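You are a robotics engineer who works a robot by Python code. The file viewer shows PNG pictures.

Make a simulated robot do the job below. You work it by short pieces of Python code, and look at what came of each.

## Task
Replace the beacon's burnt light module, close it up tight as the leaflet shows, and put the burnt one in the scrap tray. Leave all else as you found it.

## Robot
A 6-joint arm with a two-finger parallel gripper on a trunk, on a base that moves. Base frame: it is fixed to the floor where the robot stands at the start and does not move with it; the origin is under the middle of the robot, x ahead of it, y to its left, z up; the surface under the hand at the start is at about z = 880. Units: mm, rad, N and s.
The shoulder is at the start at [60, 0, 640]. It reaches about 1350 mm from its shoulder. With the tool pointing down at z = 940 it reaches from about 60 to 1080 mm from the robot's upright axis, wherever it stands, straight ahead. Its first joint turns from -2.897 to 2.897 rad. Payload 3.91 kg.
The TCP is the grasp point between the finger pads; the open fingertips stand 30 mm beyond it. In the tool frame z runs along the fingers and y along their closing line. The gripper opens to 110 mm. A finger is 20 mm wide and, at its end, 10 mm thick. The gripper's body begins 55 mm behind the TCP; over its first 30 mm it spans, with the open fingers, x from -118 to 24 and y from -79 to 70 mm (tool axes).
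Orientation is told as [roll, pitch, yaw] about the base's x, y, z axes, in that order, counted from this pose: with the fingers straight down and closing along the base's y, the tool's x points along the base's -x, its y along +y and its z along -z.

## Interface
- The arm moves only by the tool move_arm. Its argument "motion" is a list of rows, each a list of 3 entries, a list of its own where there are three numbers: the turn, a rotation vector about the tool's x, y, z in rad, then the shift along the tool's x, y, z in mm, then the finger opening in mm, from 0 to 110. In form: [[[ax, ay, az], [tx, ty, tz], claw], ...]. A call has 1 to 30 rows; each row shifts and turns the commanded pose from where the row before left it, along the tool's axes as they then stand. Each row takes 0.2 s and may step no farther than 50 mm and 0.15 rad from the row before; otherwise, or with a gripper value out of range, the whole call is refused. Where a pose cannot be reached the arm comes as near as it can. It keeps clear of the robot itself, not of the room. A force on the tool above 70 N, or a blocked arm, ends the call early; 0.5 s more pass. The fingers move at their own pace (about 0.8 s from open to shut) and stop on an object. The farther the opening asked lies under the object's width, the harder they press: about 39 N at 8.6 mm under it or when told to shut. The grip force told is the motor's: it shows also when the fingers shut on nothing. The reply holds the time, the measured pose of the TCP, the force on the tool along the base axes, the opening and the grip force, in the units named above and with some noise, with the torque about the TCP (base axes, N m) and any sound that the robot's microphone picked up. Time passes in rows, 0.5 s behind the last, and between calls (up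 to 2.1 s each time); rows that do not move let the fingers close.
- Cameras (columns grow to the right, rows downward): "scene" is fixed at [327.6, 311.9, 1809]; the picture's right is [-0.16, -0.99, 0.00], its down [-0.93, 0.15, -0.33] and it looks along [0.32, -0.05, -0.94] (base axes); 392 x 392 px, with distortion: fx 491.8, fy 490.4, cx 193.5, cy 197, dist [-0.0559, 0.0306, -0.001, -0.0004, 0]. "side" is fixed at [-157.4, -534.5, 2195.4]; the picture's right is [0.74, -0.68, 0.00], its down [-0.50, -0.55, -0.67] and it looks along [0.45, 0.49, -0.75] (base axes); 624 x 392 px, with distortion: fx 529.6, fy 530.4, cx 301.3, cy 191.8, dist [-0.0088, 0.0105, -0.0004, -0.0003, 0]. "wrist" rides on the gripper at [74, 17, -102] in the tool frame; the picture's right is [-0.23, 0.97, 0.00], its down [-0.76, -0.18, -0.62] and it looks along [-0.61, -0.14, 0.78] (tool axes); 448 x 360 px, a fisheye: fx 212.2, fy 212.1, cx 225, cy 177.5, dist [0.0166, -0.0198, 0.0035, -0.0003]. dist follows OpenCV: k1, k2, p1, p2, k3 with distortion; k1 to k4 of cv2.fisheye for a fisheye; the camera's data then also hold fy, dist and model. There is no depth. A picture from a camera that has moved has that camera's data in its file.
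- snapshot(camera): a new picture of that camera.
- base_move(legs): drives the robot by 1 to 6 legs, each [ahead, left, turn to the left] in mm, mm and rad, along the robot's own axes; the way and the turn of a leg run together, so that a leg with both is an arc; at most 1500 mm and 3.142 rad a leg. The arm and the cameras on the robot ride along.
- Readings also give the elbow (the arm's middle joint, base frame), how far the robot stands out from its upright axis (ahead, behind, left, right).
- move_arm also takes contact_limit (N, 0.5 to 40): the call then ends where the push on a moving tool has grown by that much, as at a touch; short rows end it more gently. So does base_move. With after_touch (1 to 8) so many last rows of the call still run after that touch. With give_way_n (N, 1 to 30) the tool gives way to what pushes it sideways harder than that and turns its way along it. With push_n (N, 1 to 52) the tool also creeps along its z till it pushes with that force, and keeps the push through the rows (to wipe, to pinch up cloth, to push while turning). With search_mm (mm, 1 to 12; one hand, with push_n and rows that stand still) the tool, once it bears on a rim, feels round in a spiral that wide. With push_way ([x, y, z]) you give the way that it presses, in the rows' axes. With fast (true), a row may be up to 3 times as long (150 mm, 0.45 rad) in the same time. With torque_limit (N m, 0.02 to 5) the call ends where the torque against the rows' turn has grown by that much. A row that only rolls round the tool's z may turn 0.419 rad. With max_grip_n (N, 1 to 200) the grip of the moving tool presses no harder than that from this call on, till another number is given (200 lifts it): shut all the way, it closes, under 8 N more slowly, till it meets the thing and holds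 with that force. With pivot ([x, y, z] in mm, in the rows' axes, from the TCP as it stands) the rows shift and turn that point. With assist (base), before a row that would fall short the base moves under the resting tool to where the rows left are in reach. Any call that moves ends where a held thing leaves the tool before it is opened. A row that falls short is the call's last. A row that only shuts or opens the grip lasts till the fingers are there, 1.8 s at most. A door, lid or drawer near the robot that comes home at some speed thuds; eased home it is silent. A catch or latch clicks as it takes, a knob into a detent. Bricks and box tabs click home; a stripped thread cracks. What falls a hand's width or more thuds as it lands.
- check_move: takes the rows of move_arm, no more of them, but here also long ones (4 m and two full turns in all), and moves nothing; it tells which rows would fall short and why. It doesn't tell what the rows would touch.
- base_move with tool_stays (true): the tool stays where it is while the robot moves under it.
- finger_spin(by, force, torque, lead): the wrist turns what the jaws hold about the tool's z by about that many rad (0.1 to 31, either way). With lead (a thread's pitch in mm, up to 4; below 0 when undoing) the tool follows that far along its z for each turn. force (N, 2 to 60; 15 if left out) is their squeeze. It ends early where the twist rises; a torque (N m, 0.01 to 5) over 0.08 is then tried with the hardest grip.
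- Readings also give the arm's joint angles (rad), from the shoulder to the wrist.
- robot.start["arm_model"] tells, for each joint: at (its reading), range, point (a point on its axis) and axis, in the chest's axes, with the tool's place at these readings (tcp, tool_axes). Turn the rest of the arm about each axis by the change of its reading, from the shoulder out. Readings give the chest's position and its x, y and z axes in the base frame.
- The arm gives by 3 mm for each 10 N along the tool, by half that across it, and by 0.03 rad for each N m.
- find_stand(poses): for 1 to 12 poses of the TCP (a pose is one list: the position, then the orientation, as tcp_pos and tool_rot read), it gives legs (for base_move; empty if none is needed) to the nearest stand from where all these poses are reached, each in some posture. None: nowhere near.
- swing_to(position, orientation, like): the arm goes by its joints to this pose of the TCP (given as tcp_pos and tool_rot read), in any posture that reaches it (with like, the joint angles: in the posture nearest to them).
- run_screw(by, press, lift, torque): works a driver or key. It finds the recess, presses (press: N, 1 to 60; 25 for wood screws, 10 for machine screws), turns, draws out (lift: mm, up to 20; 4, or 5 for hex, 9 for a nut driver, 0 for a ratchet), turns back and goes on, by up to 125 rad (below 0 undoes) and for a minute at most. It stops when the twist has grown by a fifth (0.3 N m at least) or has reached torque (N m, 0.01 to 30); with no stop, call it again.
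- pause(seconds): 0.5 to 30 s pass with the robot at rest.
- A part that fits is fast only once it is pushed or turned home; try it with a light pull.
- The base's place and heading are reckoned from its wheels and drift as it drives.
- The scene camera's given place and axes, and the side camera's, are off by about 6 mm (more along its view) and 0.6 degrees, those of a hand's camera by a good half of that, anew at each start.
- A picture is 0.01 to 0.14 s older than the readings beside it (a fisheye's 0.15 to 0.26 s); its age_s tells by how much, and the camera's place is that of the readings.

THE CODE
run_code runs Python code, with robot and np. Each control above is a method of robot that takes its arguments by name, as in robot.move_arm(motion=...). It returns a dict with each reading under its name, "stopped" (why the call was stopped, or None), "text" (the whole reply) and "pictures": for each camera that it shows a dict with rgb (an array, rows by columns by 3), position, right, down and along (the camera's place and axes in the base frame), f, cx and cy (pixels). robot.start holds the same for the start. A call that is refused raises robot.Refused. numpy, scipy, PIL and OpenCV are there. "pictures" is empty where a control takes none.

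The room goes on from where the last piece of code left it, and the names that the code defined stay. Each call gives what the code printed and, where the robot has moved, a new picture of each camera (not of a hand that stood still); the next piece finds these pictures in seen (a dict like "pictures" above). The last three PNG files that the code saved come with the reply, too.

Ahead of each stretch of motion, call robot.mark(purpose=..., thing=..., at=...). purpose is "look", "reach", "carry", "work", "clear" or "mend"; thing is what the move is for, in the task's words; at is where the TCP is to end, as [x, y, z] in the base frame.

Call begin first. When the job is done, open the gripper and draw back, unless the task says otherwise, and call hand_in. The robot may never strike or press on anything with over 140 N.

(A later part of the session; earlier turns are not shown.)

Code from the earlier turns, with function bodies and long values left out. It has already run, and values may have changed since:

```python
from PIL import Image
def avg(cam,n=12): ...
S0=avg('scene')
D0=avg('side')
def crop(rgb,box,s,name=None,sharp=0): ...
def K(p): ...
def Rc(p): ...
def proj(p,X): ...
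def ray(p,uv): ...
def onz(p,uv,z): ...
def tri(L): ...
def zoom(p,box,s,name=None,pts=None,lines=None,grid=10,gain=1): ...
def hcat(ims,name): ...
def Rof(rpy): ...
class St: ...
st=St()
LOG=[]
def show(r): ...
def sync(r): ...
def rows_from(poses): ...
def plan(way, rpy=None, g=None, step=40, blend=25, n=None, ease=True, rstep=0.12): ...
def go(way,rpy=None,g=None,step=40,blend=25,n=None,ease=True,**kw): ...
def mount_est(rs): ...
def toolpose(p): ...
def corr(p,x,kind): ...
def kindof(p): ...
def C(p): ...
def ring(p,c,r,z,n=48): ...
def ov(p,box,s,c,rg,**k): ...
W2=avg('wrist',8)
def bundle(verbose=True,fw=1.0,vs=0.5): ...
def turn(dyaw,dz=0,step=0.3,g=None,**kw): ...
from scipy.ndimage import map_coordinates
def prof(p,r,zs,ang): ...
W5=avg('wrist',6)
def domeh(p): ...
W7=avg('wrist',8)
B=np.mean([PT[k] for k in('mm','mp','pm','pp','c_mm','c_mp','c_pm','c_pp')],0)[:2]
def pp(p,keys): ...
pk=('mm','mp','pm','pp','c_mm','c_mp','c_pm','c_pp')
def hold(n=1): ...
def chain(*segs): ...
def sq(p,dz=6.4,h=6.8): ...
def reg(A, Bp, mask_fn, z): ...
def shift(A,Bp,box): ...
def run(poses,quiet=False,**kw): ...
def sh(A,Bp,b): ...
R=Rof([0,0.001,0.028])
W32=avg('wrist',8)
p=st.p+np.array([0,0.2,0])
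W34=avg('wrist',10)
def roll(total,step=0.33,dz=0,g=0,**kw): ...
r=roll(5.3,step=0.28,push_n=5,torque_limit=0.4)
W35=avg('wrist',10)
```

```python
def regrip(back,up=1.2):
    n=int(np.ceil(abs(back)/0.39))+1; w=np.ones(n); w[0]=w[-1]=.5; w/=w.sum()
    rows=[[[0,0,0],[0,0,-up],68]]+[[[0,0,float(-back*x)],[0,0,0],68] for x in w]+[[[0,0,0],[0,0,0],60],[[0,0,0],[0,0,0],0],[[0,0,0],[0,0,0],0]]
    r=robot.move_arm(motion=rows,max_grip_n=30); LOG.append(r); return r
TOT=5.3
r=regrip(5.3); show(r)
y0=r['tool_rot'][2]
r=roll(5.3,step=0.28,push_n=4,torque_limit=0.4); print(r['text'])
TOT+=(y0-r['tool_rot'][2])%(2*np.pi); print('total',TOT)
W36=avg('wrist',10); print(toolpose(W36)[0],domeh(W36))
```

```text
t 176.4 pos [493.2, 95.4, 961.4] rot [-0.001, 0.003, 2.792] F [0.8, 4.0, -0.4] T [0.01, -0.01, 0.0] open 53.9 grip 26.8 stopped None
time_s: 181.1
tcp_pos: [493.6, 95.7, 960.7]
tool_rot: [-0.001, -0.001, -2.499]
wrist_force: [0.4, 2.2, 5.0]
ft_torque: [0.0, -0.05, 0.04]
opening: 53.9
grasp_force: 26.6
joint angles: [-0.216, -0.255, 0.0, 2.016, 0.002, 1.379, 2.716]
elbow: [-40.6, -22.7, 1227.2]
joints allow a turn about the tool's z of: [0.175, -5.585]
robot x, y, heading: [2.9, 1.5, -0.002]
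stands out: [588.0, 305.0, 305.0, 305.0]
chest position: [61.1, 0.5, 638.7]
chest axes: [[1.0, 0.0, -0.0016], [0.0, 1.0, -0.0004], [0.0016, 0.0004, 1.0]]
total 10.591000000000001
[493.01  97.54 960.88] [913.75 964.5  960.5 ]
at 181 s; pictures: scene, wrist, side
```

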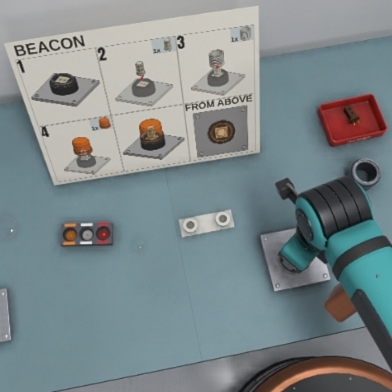

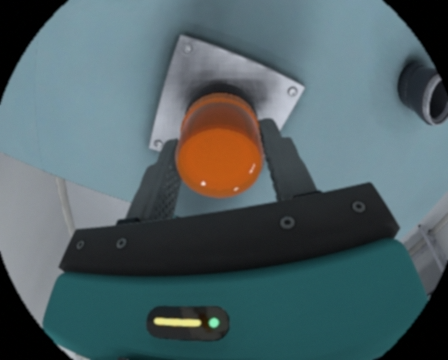

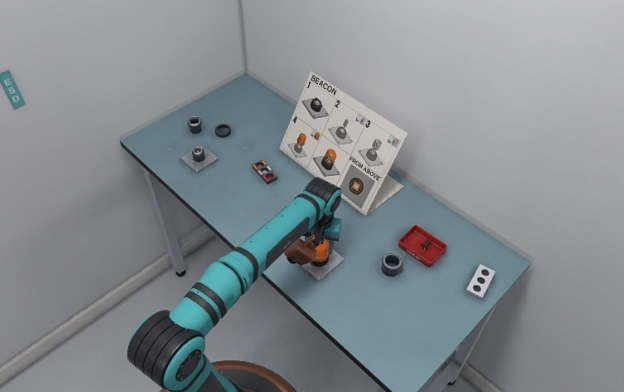

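```python
def cmp(A,Bp):
    for k,b in {'a':(174,36,200,62),'b':(278,78,304,104),'c':(148,132,164,150),'dome':(196,180,244,202),'dometop':(200,120,240,136)}.items(): print(k,sh(A,Bp,b))
cmp(W35,W36)
hcat([zoom(W35,(165,65,275,205),6.5,gain=1.3),zoom(W36,(165,65,275,205),6.5,gain=1.3)],'a.png')
```

```text
a [-0.18 -0.7   0.98]
b [0.64 0.39 0.99]
c [-0.56  0.29  0.98]
dome [-0.11 -0.03  0.99]
dometop [ 0.07 -0.13  1.  ]
at 181 s; pictures: a.png
```

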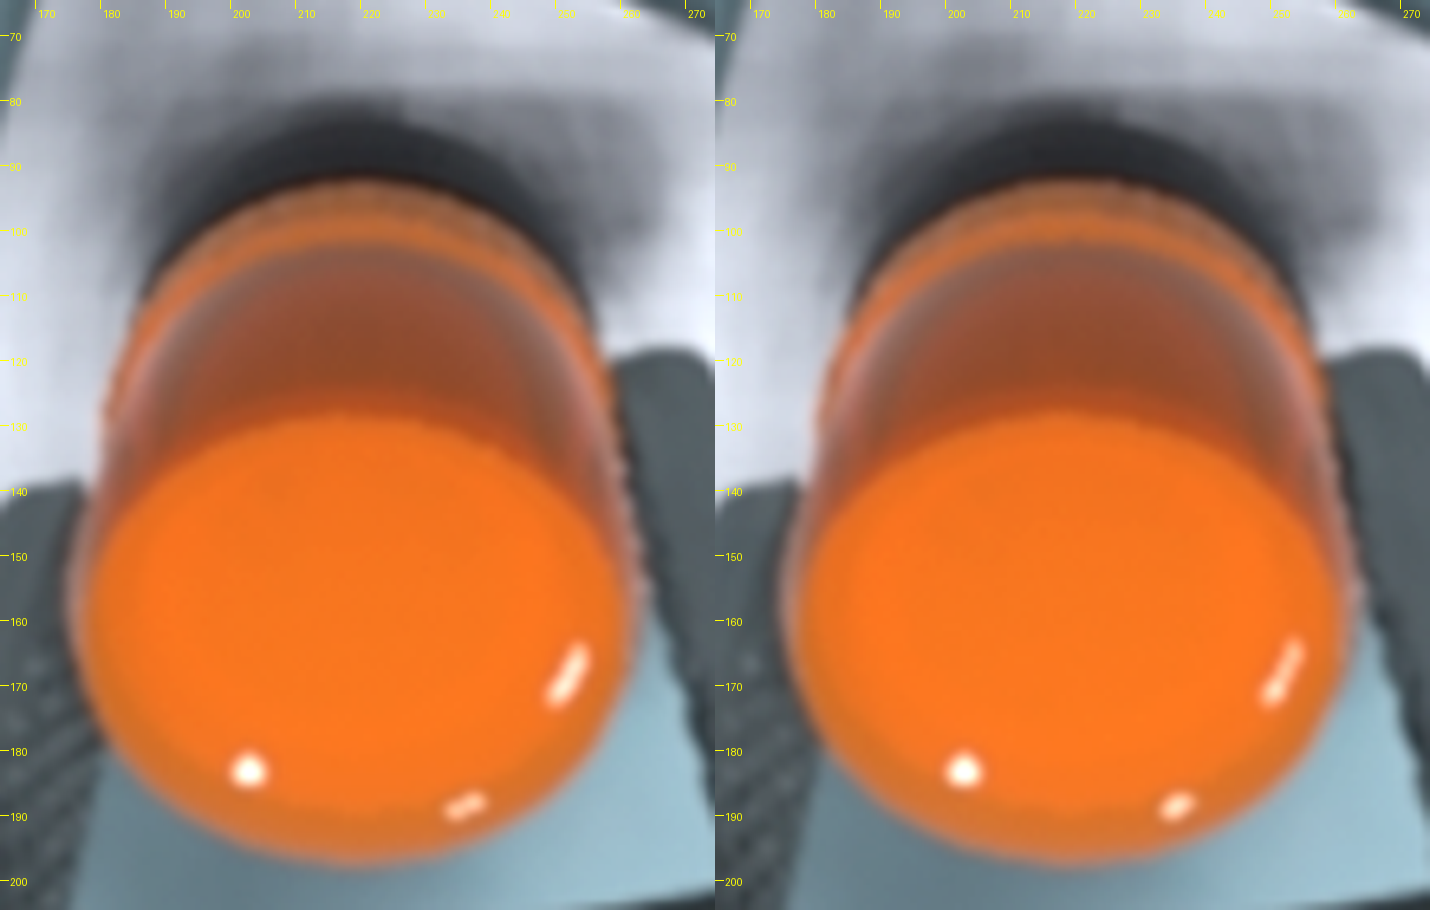

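```python
r=regrip(5.3); show(r)
y0=r['tool_rot'][2]
r=roll(5.3,step=0.26,push_n=4,torque_limit=0.4); print(r['text'])
TOT+=(y0-r['tool_rot'][2])%(2*np.pi); print('total',TOT)
W37=avg('wrist',10); print(toolpose(W37)[0],domeh(W37))
if not r['stopped']: cmp(W36,W37)
```

```text
t 185.7 pos [492.2, 94.0, 960.6] rot [-0.006, 0.001, 2.795] F [0.0, 1.6, 0.3] T [0.02, -0.04, -0.02] open 54.5 grip 27.1 stopped None
time_s: 190.8
tcp_pos: [493.3, 94.9, 958.1]
tool_rot: [0.0, 0.004, -2.503]
wrist_force: [0.5, 1.6, 4.8]
ft_torque: [0.01, 0.01, 0.05]
opening: 54.7
grasp_force: 27.3
joint angles: [-0.216, -0.255, 0.0, 2.019, 0.002, 1.374, 2.719]
elbow: [-39.6, -22.8, 1225.4]
joints allow a turn about the tool's z of: [0.175, -5.585]
robot x, y, heading: [2.9, 1.5, -0.002]
stands out: [588.0, 305.0, 305.0, 305.0]
chest position: [61.1, 0.5, 638.7]
chest axes: [[1.0, 0.0, -0.0016], [0.0, 1.0, -0.0004], [0.0016, 0.0004, 1.0]]
total 15.889000000000001
[492.93  96.81 958.12] [912.  963.5 958.5]
a [-0.76  0.29  0.98]
b [0.69 0.52 1.  ]
c [-0.66  1.38  0.97]
dome [-0.2   1.15  0.94]
dometop [0.   0.82 1.  ]
at 191 s; pictures: scene, wrist, side
```

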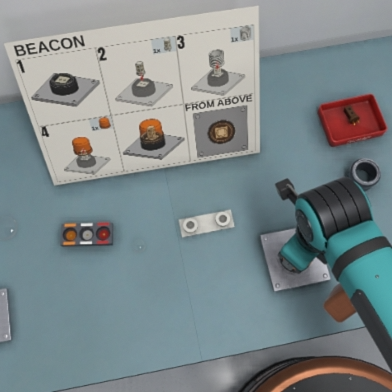

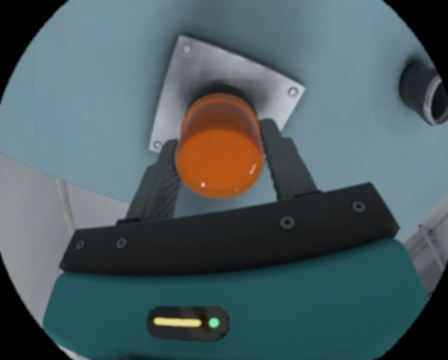

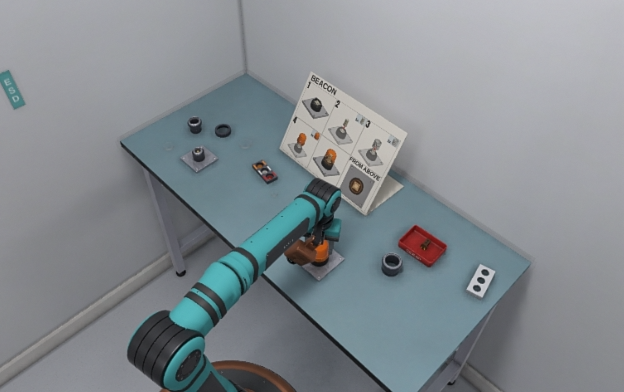

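```python
r=regrip(4.8,up=1.5); show(r)
y0=r['tool_rot'][2]
r=roll(4.3,step=0.15,push_n=3,torque_limit=0.35); print(r['text'])
TOT+=(y0-r['tool_rot'][2])%(2*np.pi); print('total',TOT)
W38=avg('wrist',10); print(toolpose(W38)[0],domeh(W38))
zoom(W38,(130,25,310,205),5,'a.png',gain=1.2)
```

```text
t 195.2 pos [493.1, 95.1, 958.2] rot [-0.004, 0.003, 2.296] F [2.1, 2.7, -0.9] T [0.02, -0.04, -0.04] open 54.8 grip 27.0 stopped None
time_s: 200.3
tcp_pos: [492.4, 95.3, 957.3]
tool_rot: [0.006, 0.004, -0.724]
wrist_force: [-0.9, 3.5, 0.3]
ft_torque: [0.07, -0.02, -0.3]
opening: 54.5
grasp_force: 26.4
joint angles: [-0.215, -0.255, 0.0, 2.021, 0.005, 1.372, 0.937]
elbow: [-42.3, -18.0, 1228.3]
joints allow a turn about the tool's z of: [2.094, -3.84]
robot x, y, heading: [2.9, 1.5, -0.002]
stands out: [591.0, 305.0, 305.0, 305.0]
chest position: [61.1, 0.6, 638.7]
chest axes: [[1.0, 0.0, -0.0017], [0.0, 1.0, -0.0005], [0.0017, 0.0005, 1.0]]
stopped in row 22: the torque grew by the amount asked; the commanded pose is now the measured one
total 18.909
[493.41  96.16 957.36] [911.5 962.  958. ]
at 200 s; pictures: scene, wrist, side, a.png
```

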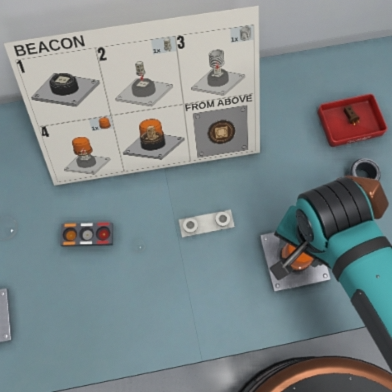

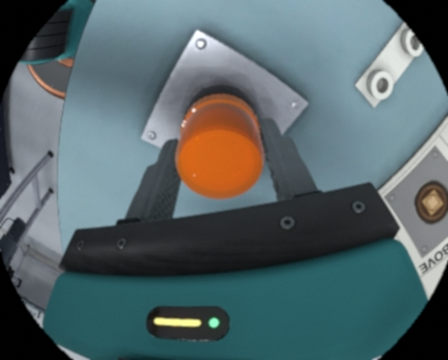

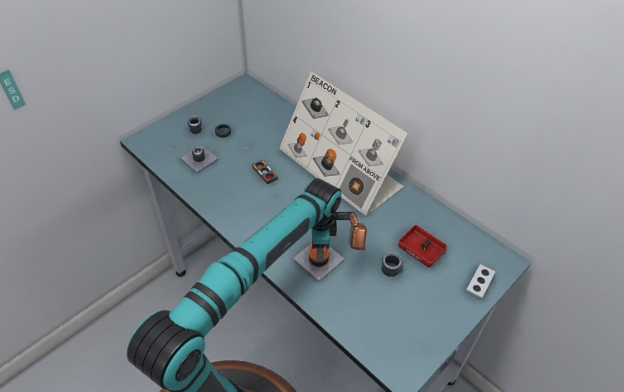

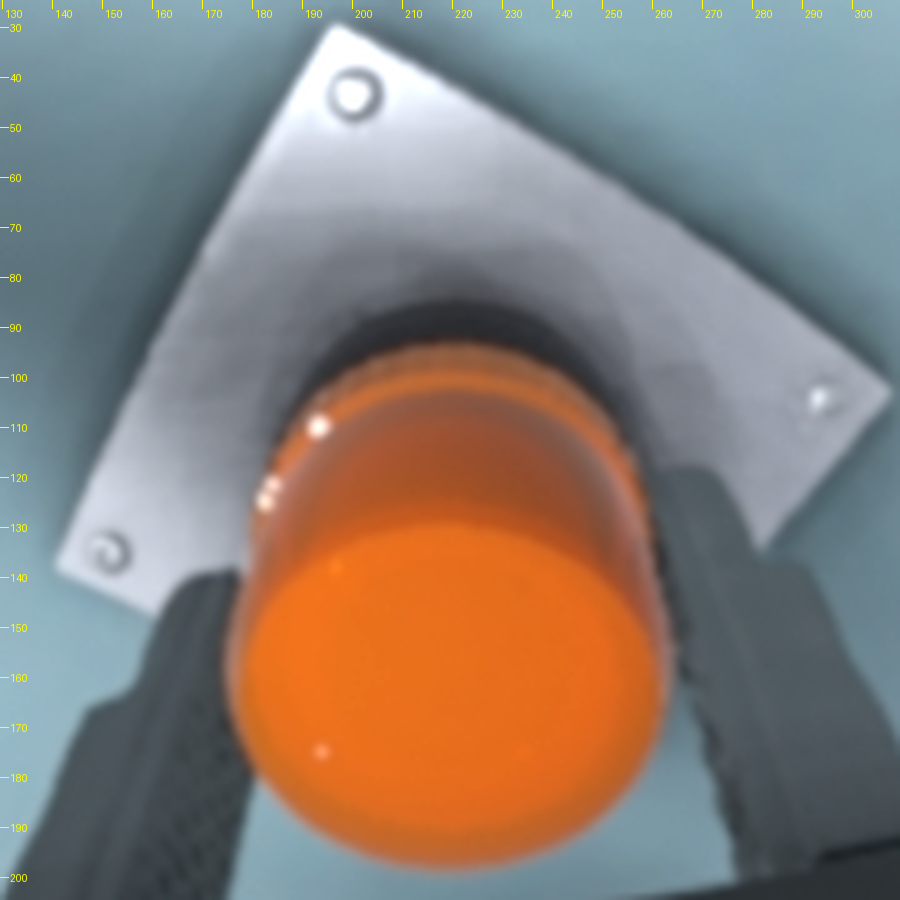

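```python
rows=[[[0,0,0.015],[0,0,0],0]]*20
r=robot.move_arm(motion=rows,torque_limit=1.0); LOG.append(r); print(r['text'])
W39=avg('wrist',10); print(toolpose(W39)[0],domeh(W39))
```

```text
time_s: 206.6
tcp_pos: [492.7, 96.4, 958.2]
tool_rot: [-0.003, 0.003, -0.989]
wrist_force: [-0.6, -1.4, 0.8]
ft_torque: [0.0, 0.04, 0.68]
opening: 54.7
grasp_force: 25.3
joint angles: [-0.218, -0.253, 0.0, 2.019, 0.002, 1.377, 1.204]
elbow: [-41.9, -21.4, 1226.7]
joints allow a turn about the tool's z of: [1.745, -4.189]
robot x, y, heading: [2.9, 1.5, -0.002]
stands out: [569.0, 305.0, 305.0, 305.0]
chest position: [61.2, 0.3, 638.7]
chest axes: [[1.0, 0.0, -0.0017], [0.0, 1.0, -0.0001], [0.0017, 0.0001, 1.0]]
[493.25  97.25 958.99] [910.75 961.25 957.75]
at 207 s; pictures: scene, wrist, side
```

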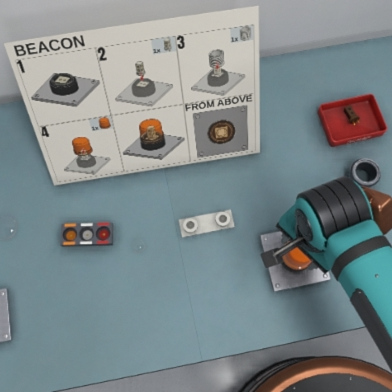

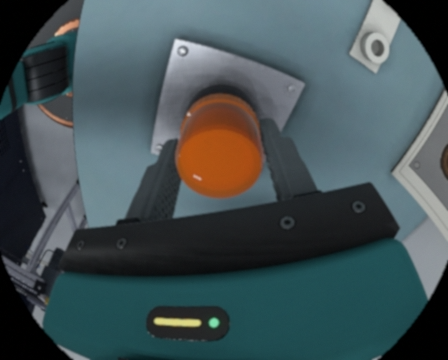

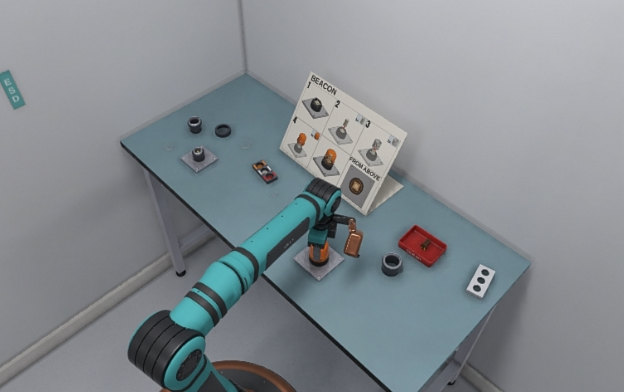

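```python
W39=avg('wrist',30)
def unroll(p,ref,r,zlo,zhi):
    t,R=toolpose(ref); a=np.linspace(-1.2,1.2,480); z=np.linspace(zlo,zhi,60)
    A,Z=np.meshgrid(a,z); X=t+np.c_[r*np.cos(A.ravel()),r*np.sin(A.ravel()),Z.ravel()]@R.T
    uv=proj(C(ref),X)
    return np.stack([map_coordinates(p['rgb'][...,c].astype(float),[uv[:,1],uv[:,0]],order=3).reshape(A.shape) for c in range(3)],-1)
from scipy.ndimage import gaussian_filter1d
ims=[]
for p in (W37,W38,W39):
    u=unroll(p,W39,29,28,52); g=u[...,0]+u[...,1]; h=g-gaussian_filter1d(g,18,axis=1)
    ims+= [np.clip(u*1.4,0,255),np.repeat(np.clip(128+h*12,0,255)[...,None],3,2)]
Image.fromarray(np.vstack(ims).astype(np.uint8)).resize((1440,1080),Image.BICUBIC).save('a.png')
hcat([zoom(W38,(175,85,265,135),8,gain=1.5),zoom(W39,(175,85,265,135),8,gain=1.5)],'b.png')
```

```text
at 207 s; pictures: a.png, b.png
```

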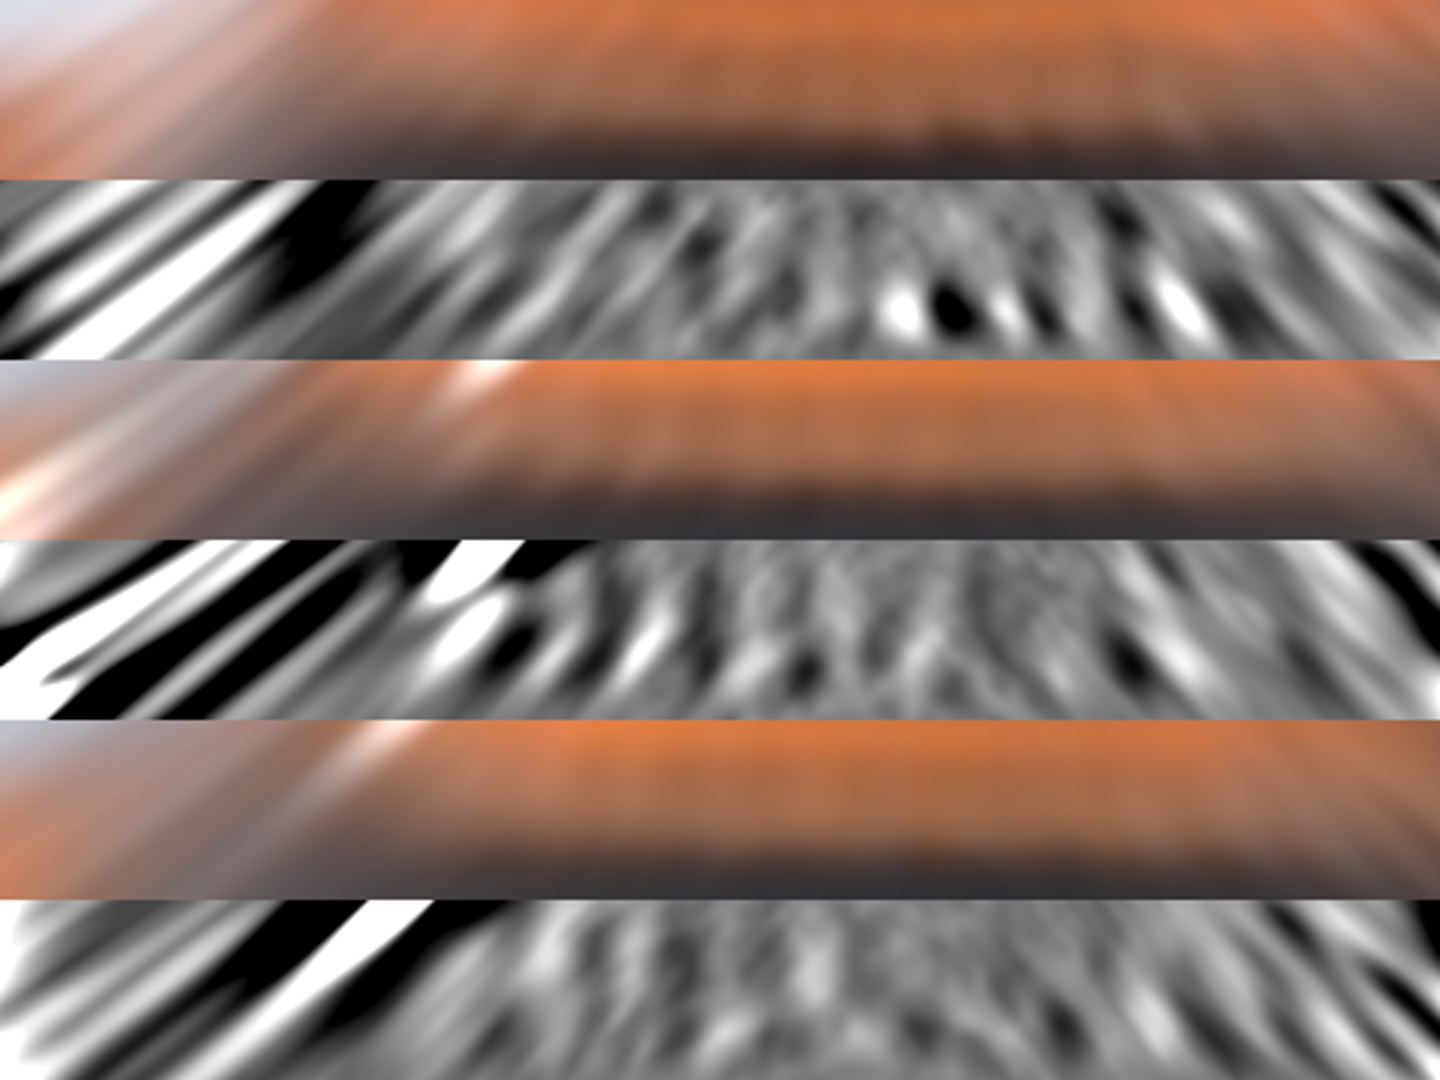

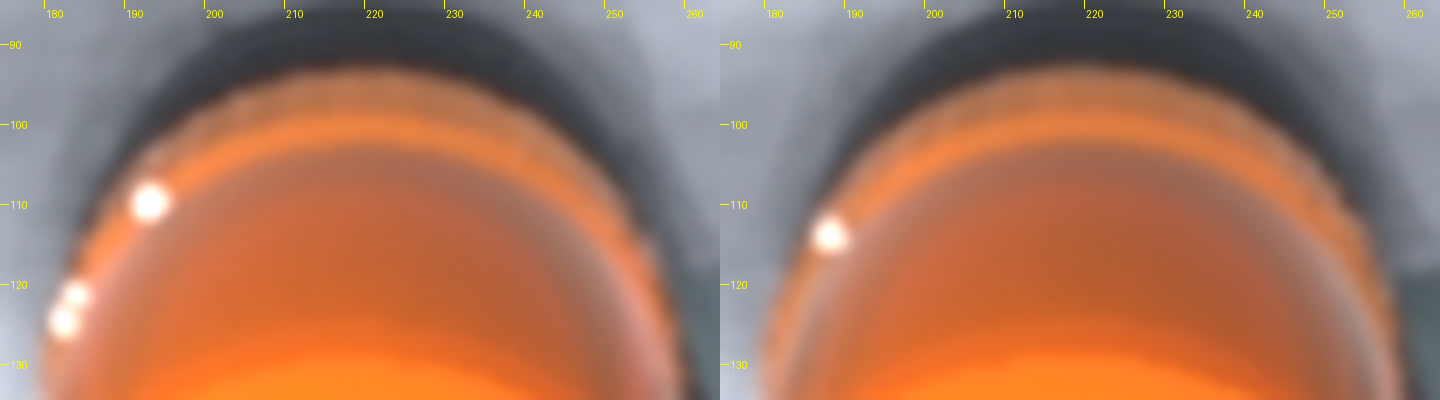

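```python
rows=[[[0,0,0.015],[0,0,0],0]]*10
r=robot.move_arm(motion=rows,torque_limit=0.3); LOG.append(r); print(r['text'])
W40=avg('wrist',12); print(toolpose(W40)[0],domeh(W40))
```

```text
time_s: 209.1
tcp_pos: [492.9, 95.9, 958.1]
tool_rot: [-0.002, -0.001, -1.144]
wrist_force: [1.9, 2.3, 3.8]
ft_torque: [0.02, -0.01, 0.48]
opening: 54.6
grasp_force: 27.0
joint angles: [-0.216, -0.253, 0.0, 2.019, 0.0, 1.375, 1.361]
elbow: [-41.2, -21.2, 1227.6]
joints allow a turn about the tool's z of: [1.571, -4.363]
robot x, y, heading: [2.9, 1.5, -0.002]
stands out: [554.0, 305.0, 305.0, 305.0]
chest position: [61.2, 0.5, 638.7]
chest axes: [[1.0, -0.0001, -0.0018], [0.0001, 1.0, -0.0003], [0.0018, 0.0003, 1.0]]
[494.11  95.46 958.95] [914.   963.25 959.5 ]
at 209 s; pictures: scene, wrist, side
```

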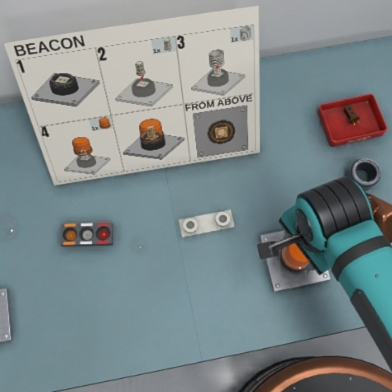

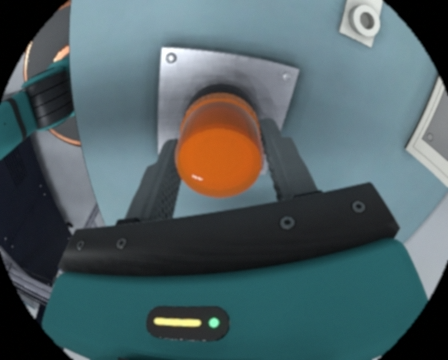

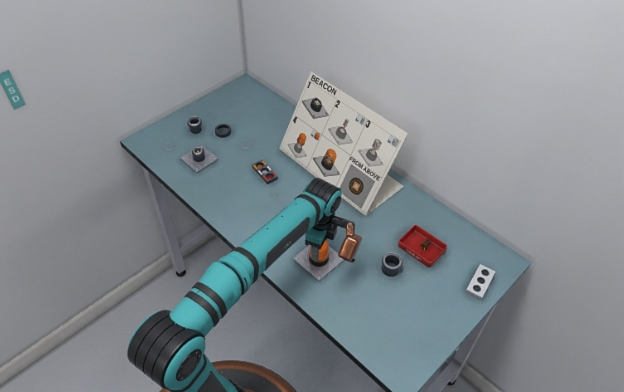

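```python
sync(r); st.g=0
robot.mark(purpose='clear',thing="beacon's dome",at=[469,366,1070])
p=st.p.copy()
r=run(chain((None,dict(g=80,n=2)),([p+[0,0,50]],dict(n=3,g=90)),),quiet=True,max_grip_n=200); print(r['text'])
r=go([[p[0],p[1],1050],[469,366,1070]],[0,0,0],g=110,blend=35,step=36)
S9=avg('scene',12); D9=avg('side',12); W99=avg('wrist',12)
hcat([zoom(S0,(255,215,335,295),9),zoom(S9,(255,215,335,295),9)],'a.png')
hcat([zoom(D0,(295,228,345,283),8),zoom(D9,(295,228,345,283),8),zoom(S9,(310,85,392,200),6)],'b.png')
dS=np.abs(S9['rgb'].astype(float)-S0['rgb']).max(2); dD=np.abs(D9['rgb'].astype(float)-D0['rgb']).max(2)
Image.fromarray(np.clip(np.hstack([dS,dD])*4,0,255).astype(np.uint8)).resize((1524,588)).save('c.png')
print(sh(D0,D9,(306,233,331,250)),sh(D0,D9,(306,254,331,270)),sh(S0,S9,(285,230,320,262)),sh(S0,S9,(256,228,275,246)))
```

```text
time_s: 211.3
tcp_pos: [492.1, 95.8, 1007.4]
tool_rot: [-0.004, 0.002, -1.161]
wrist_force: [1.0, 0.5, -0.2]
ft_torque: [-0.03, 0.0, 0.01]
opening: 89.5
grasp_force: 0.2
joint angles: [-0.218, -0.258, 0.0, 1.932, 0.002, 1.47, 1.379]
elbow: [-45.7, -20.4, 1224.3]
joints allow a turn about the tool's z of: [1.571, -4.363]
robot x, y, heading: [2.9, 1.5, -0.002]
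stands out: [554.0, 305.0, 305.0, 305.0]
chest position: [61.2, 0.4, 638.7]
chest axes: [[1.0, 0.0, -0.0017], [0.0, 1.0, -0.0002], [0.0017, 0.0002, 1.0]]
time_s: 214.6
tcp_pos: [472.9, 365.8, 1071.6]
tool_rot: [-0.002, -0.004, -0.018]
wrist_force: [-0.1, -0.7, 0.4]
ft_torque: [-0.02, 0.02, 0.02]
opening: 107.7
grasp_force: 0.0
joint angles: [-0.728, -0.077, 0.0, 1.653, -0.005, 1.562, 0.745]
elbow: [59.8, -1.3, 1235.7]
joints allow a turn about the tool's z of: [2.269, -3.665]
robot x, y, heading: [2.9, 1.5, -0.002]
stands out: [595.0, 305.0, 435.0, 305.0]
chest position: [61.5, 1.0, 638.6]
chest axes: [[1.0, 0.0, -0.0022], [0.0, 1.0, -0.0011], [0.0022, 0.0011, 1.0]]
[ 0.02 -0.01  1.  ] [0.01 0.01 1.  ] [-0.    0.02  1.  ] [-0.   -0.01  1.  ]
at 215 s; pictures: scene, wrist, side, a.png, b.png, c.png
```

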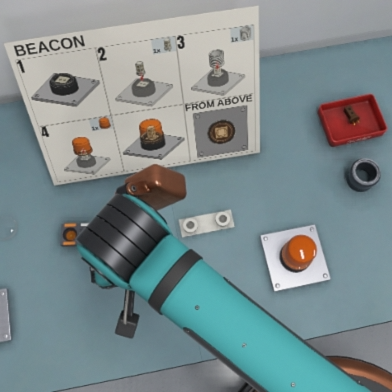

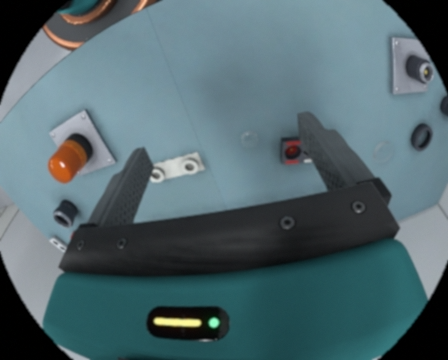

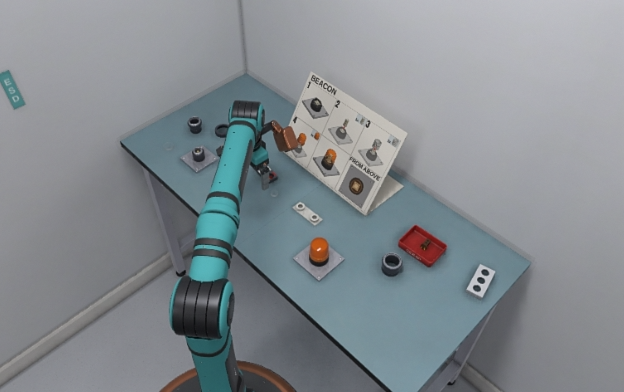

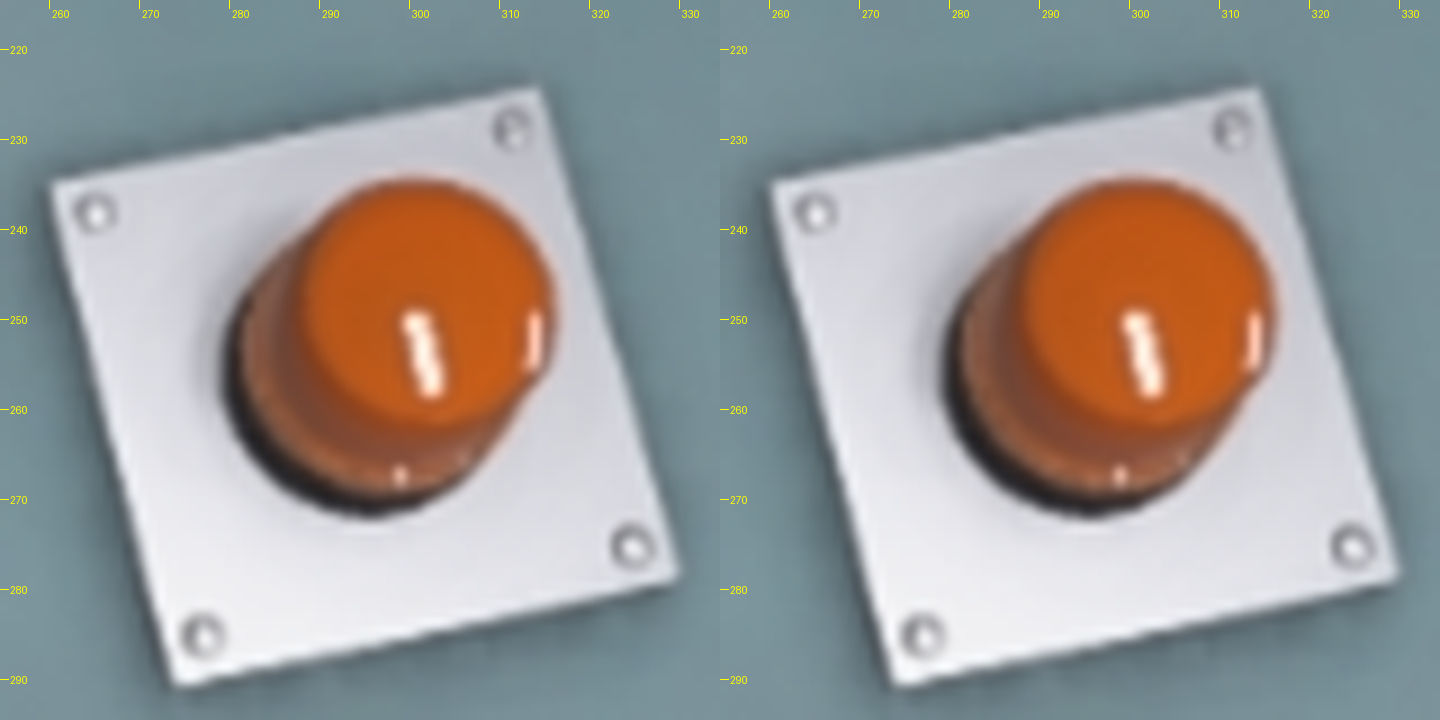

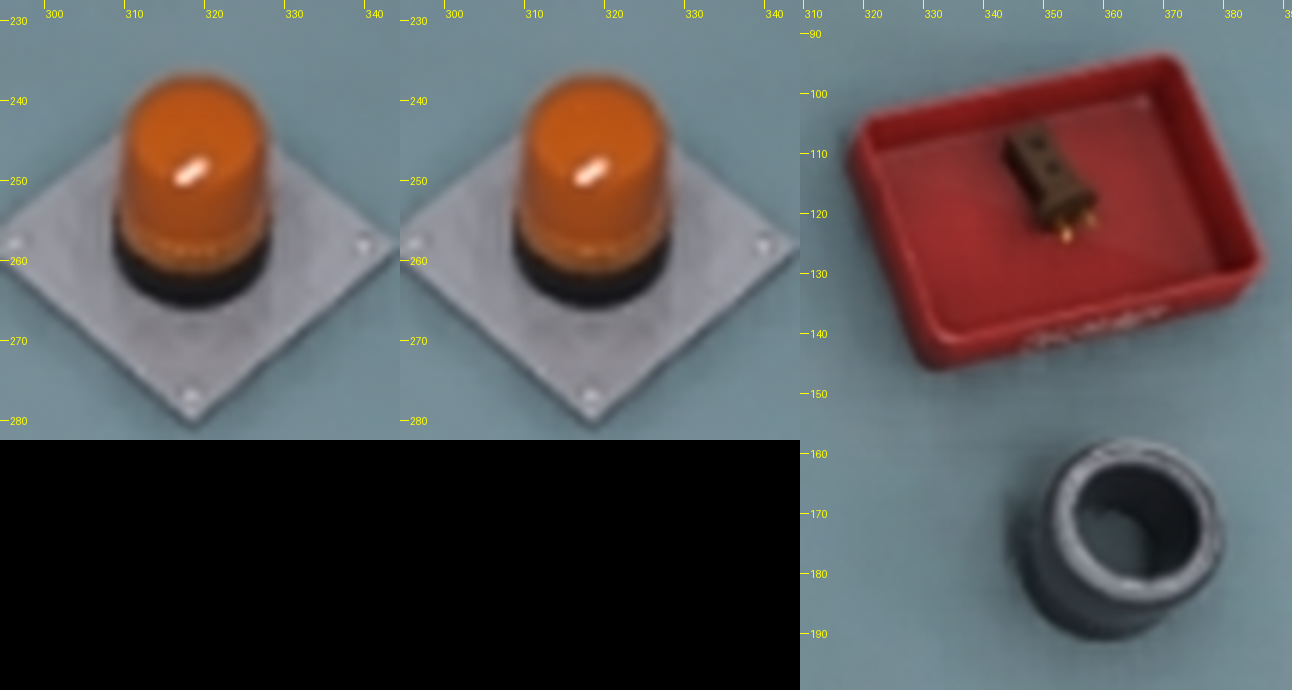

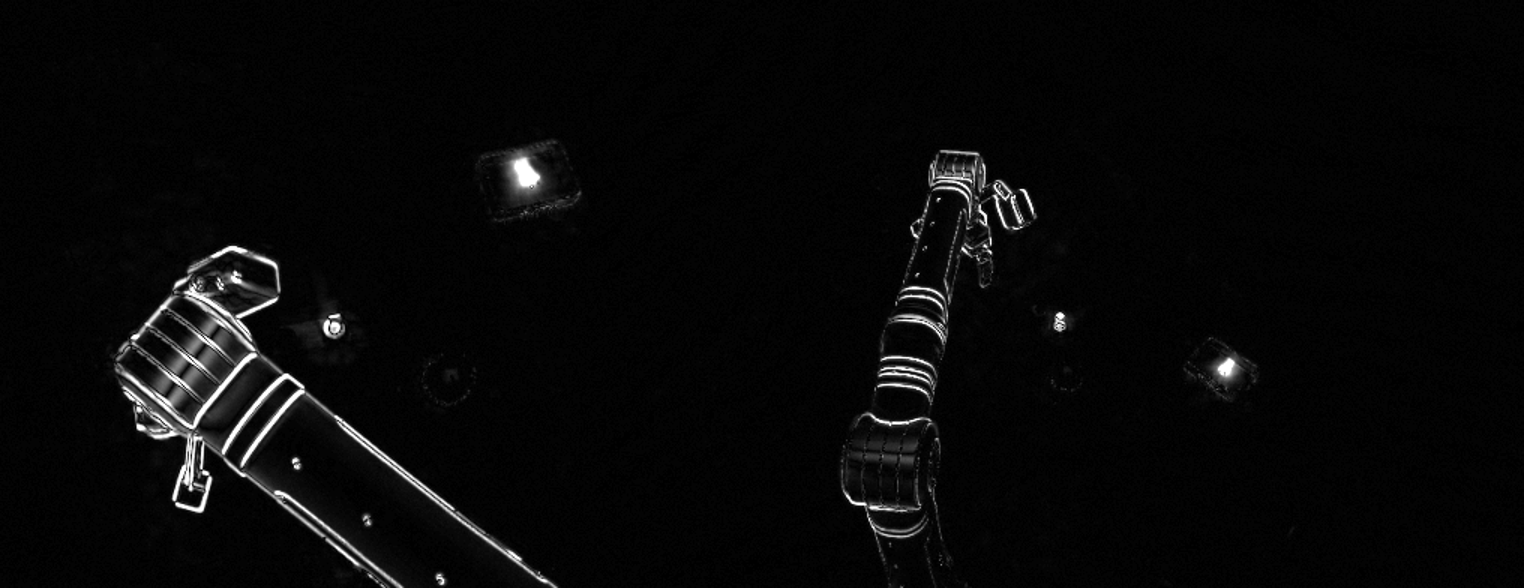

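Request:
hand_in()

```text
Handed in.
```

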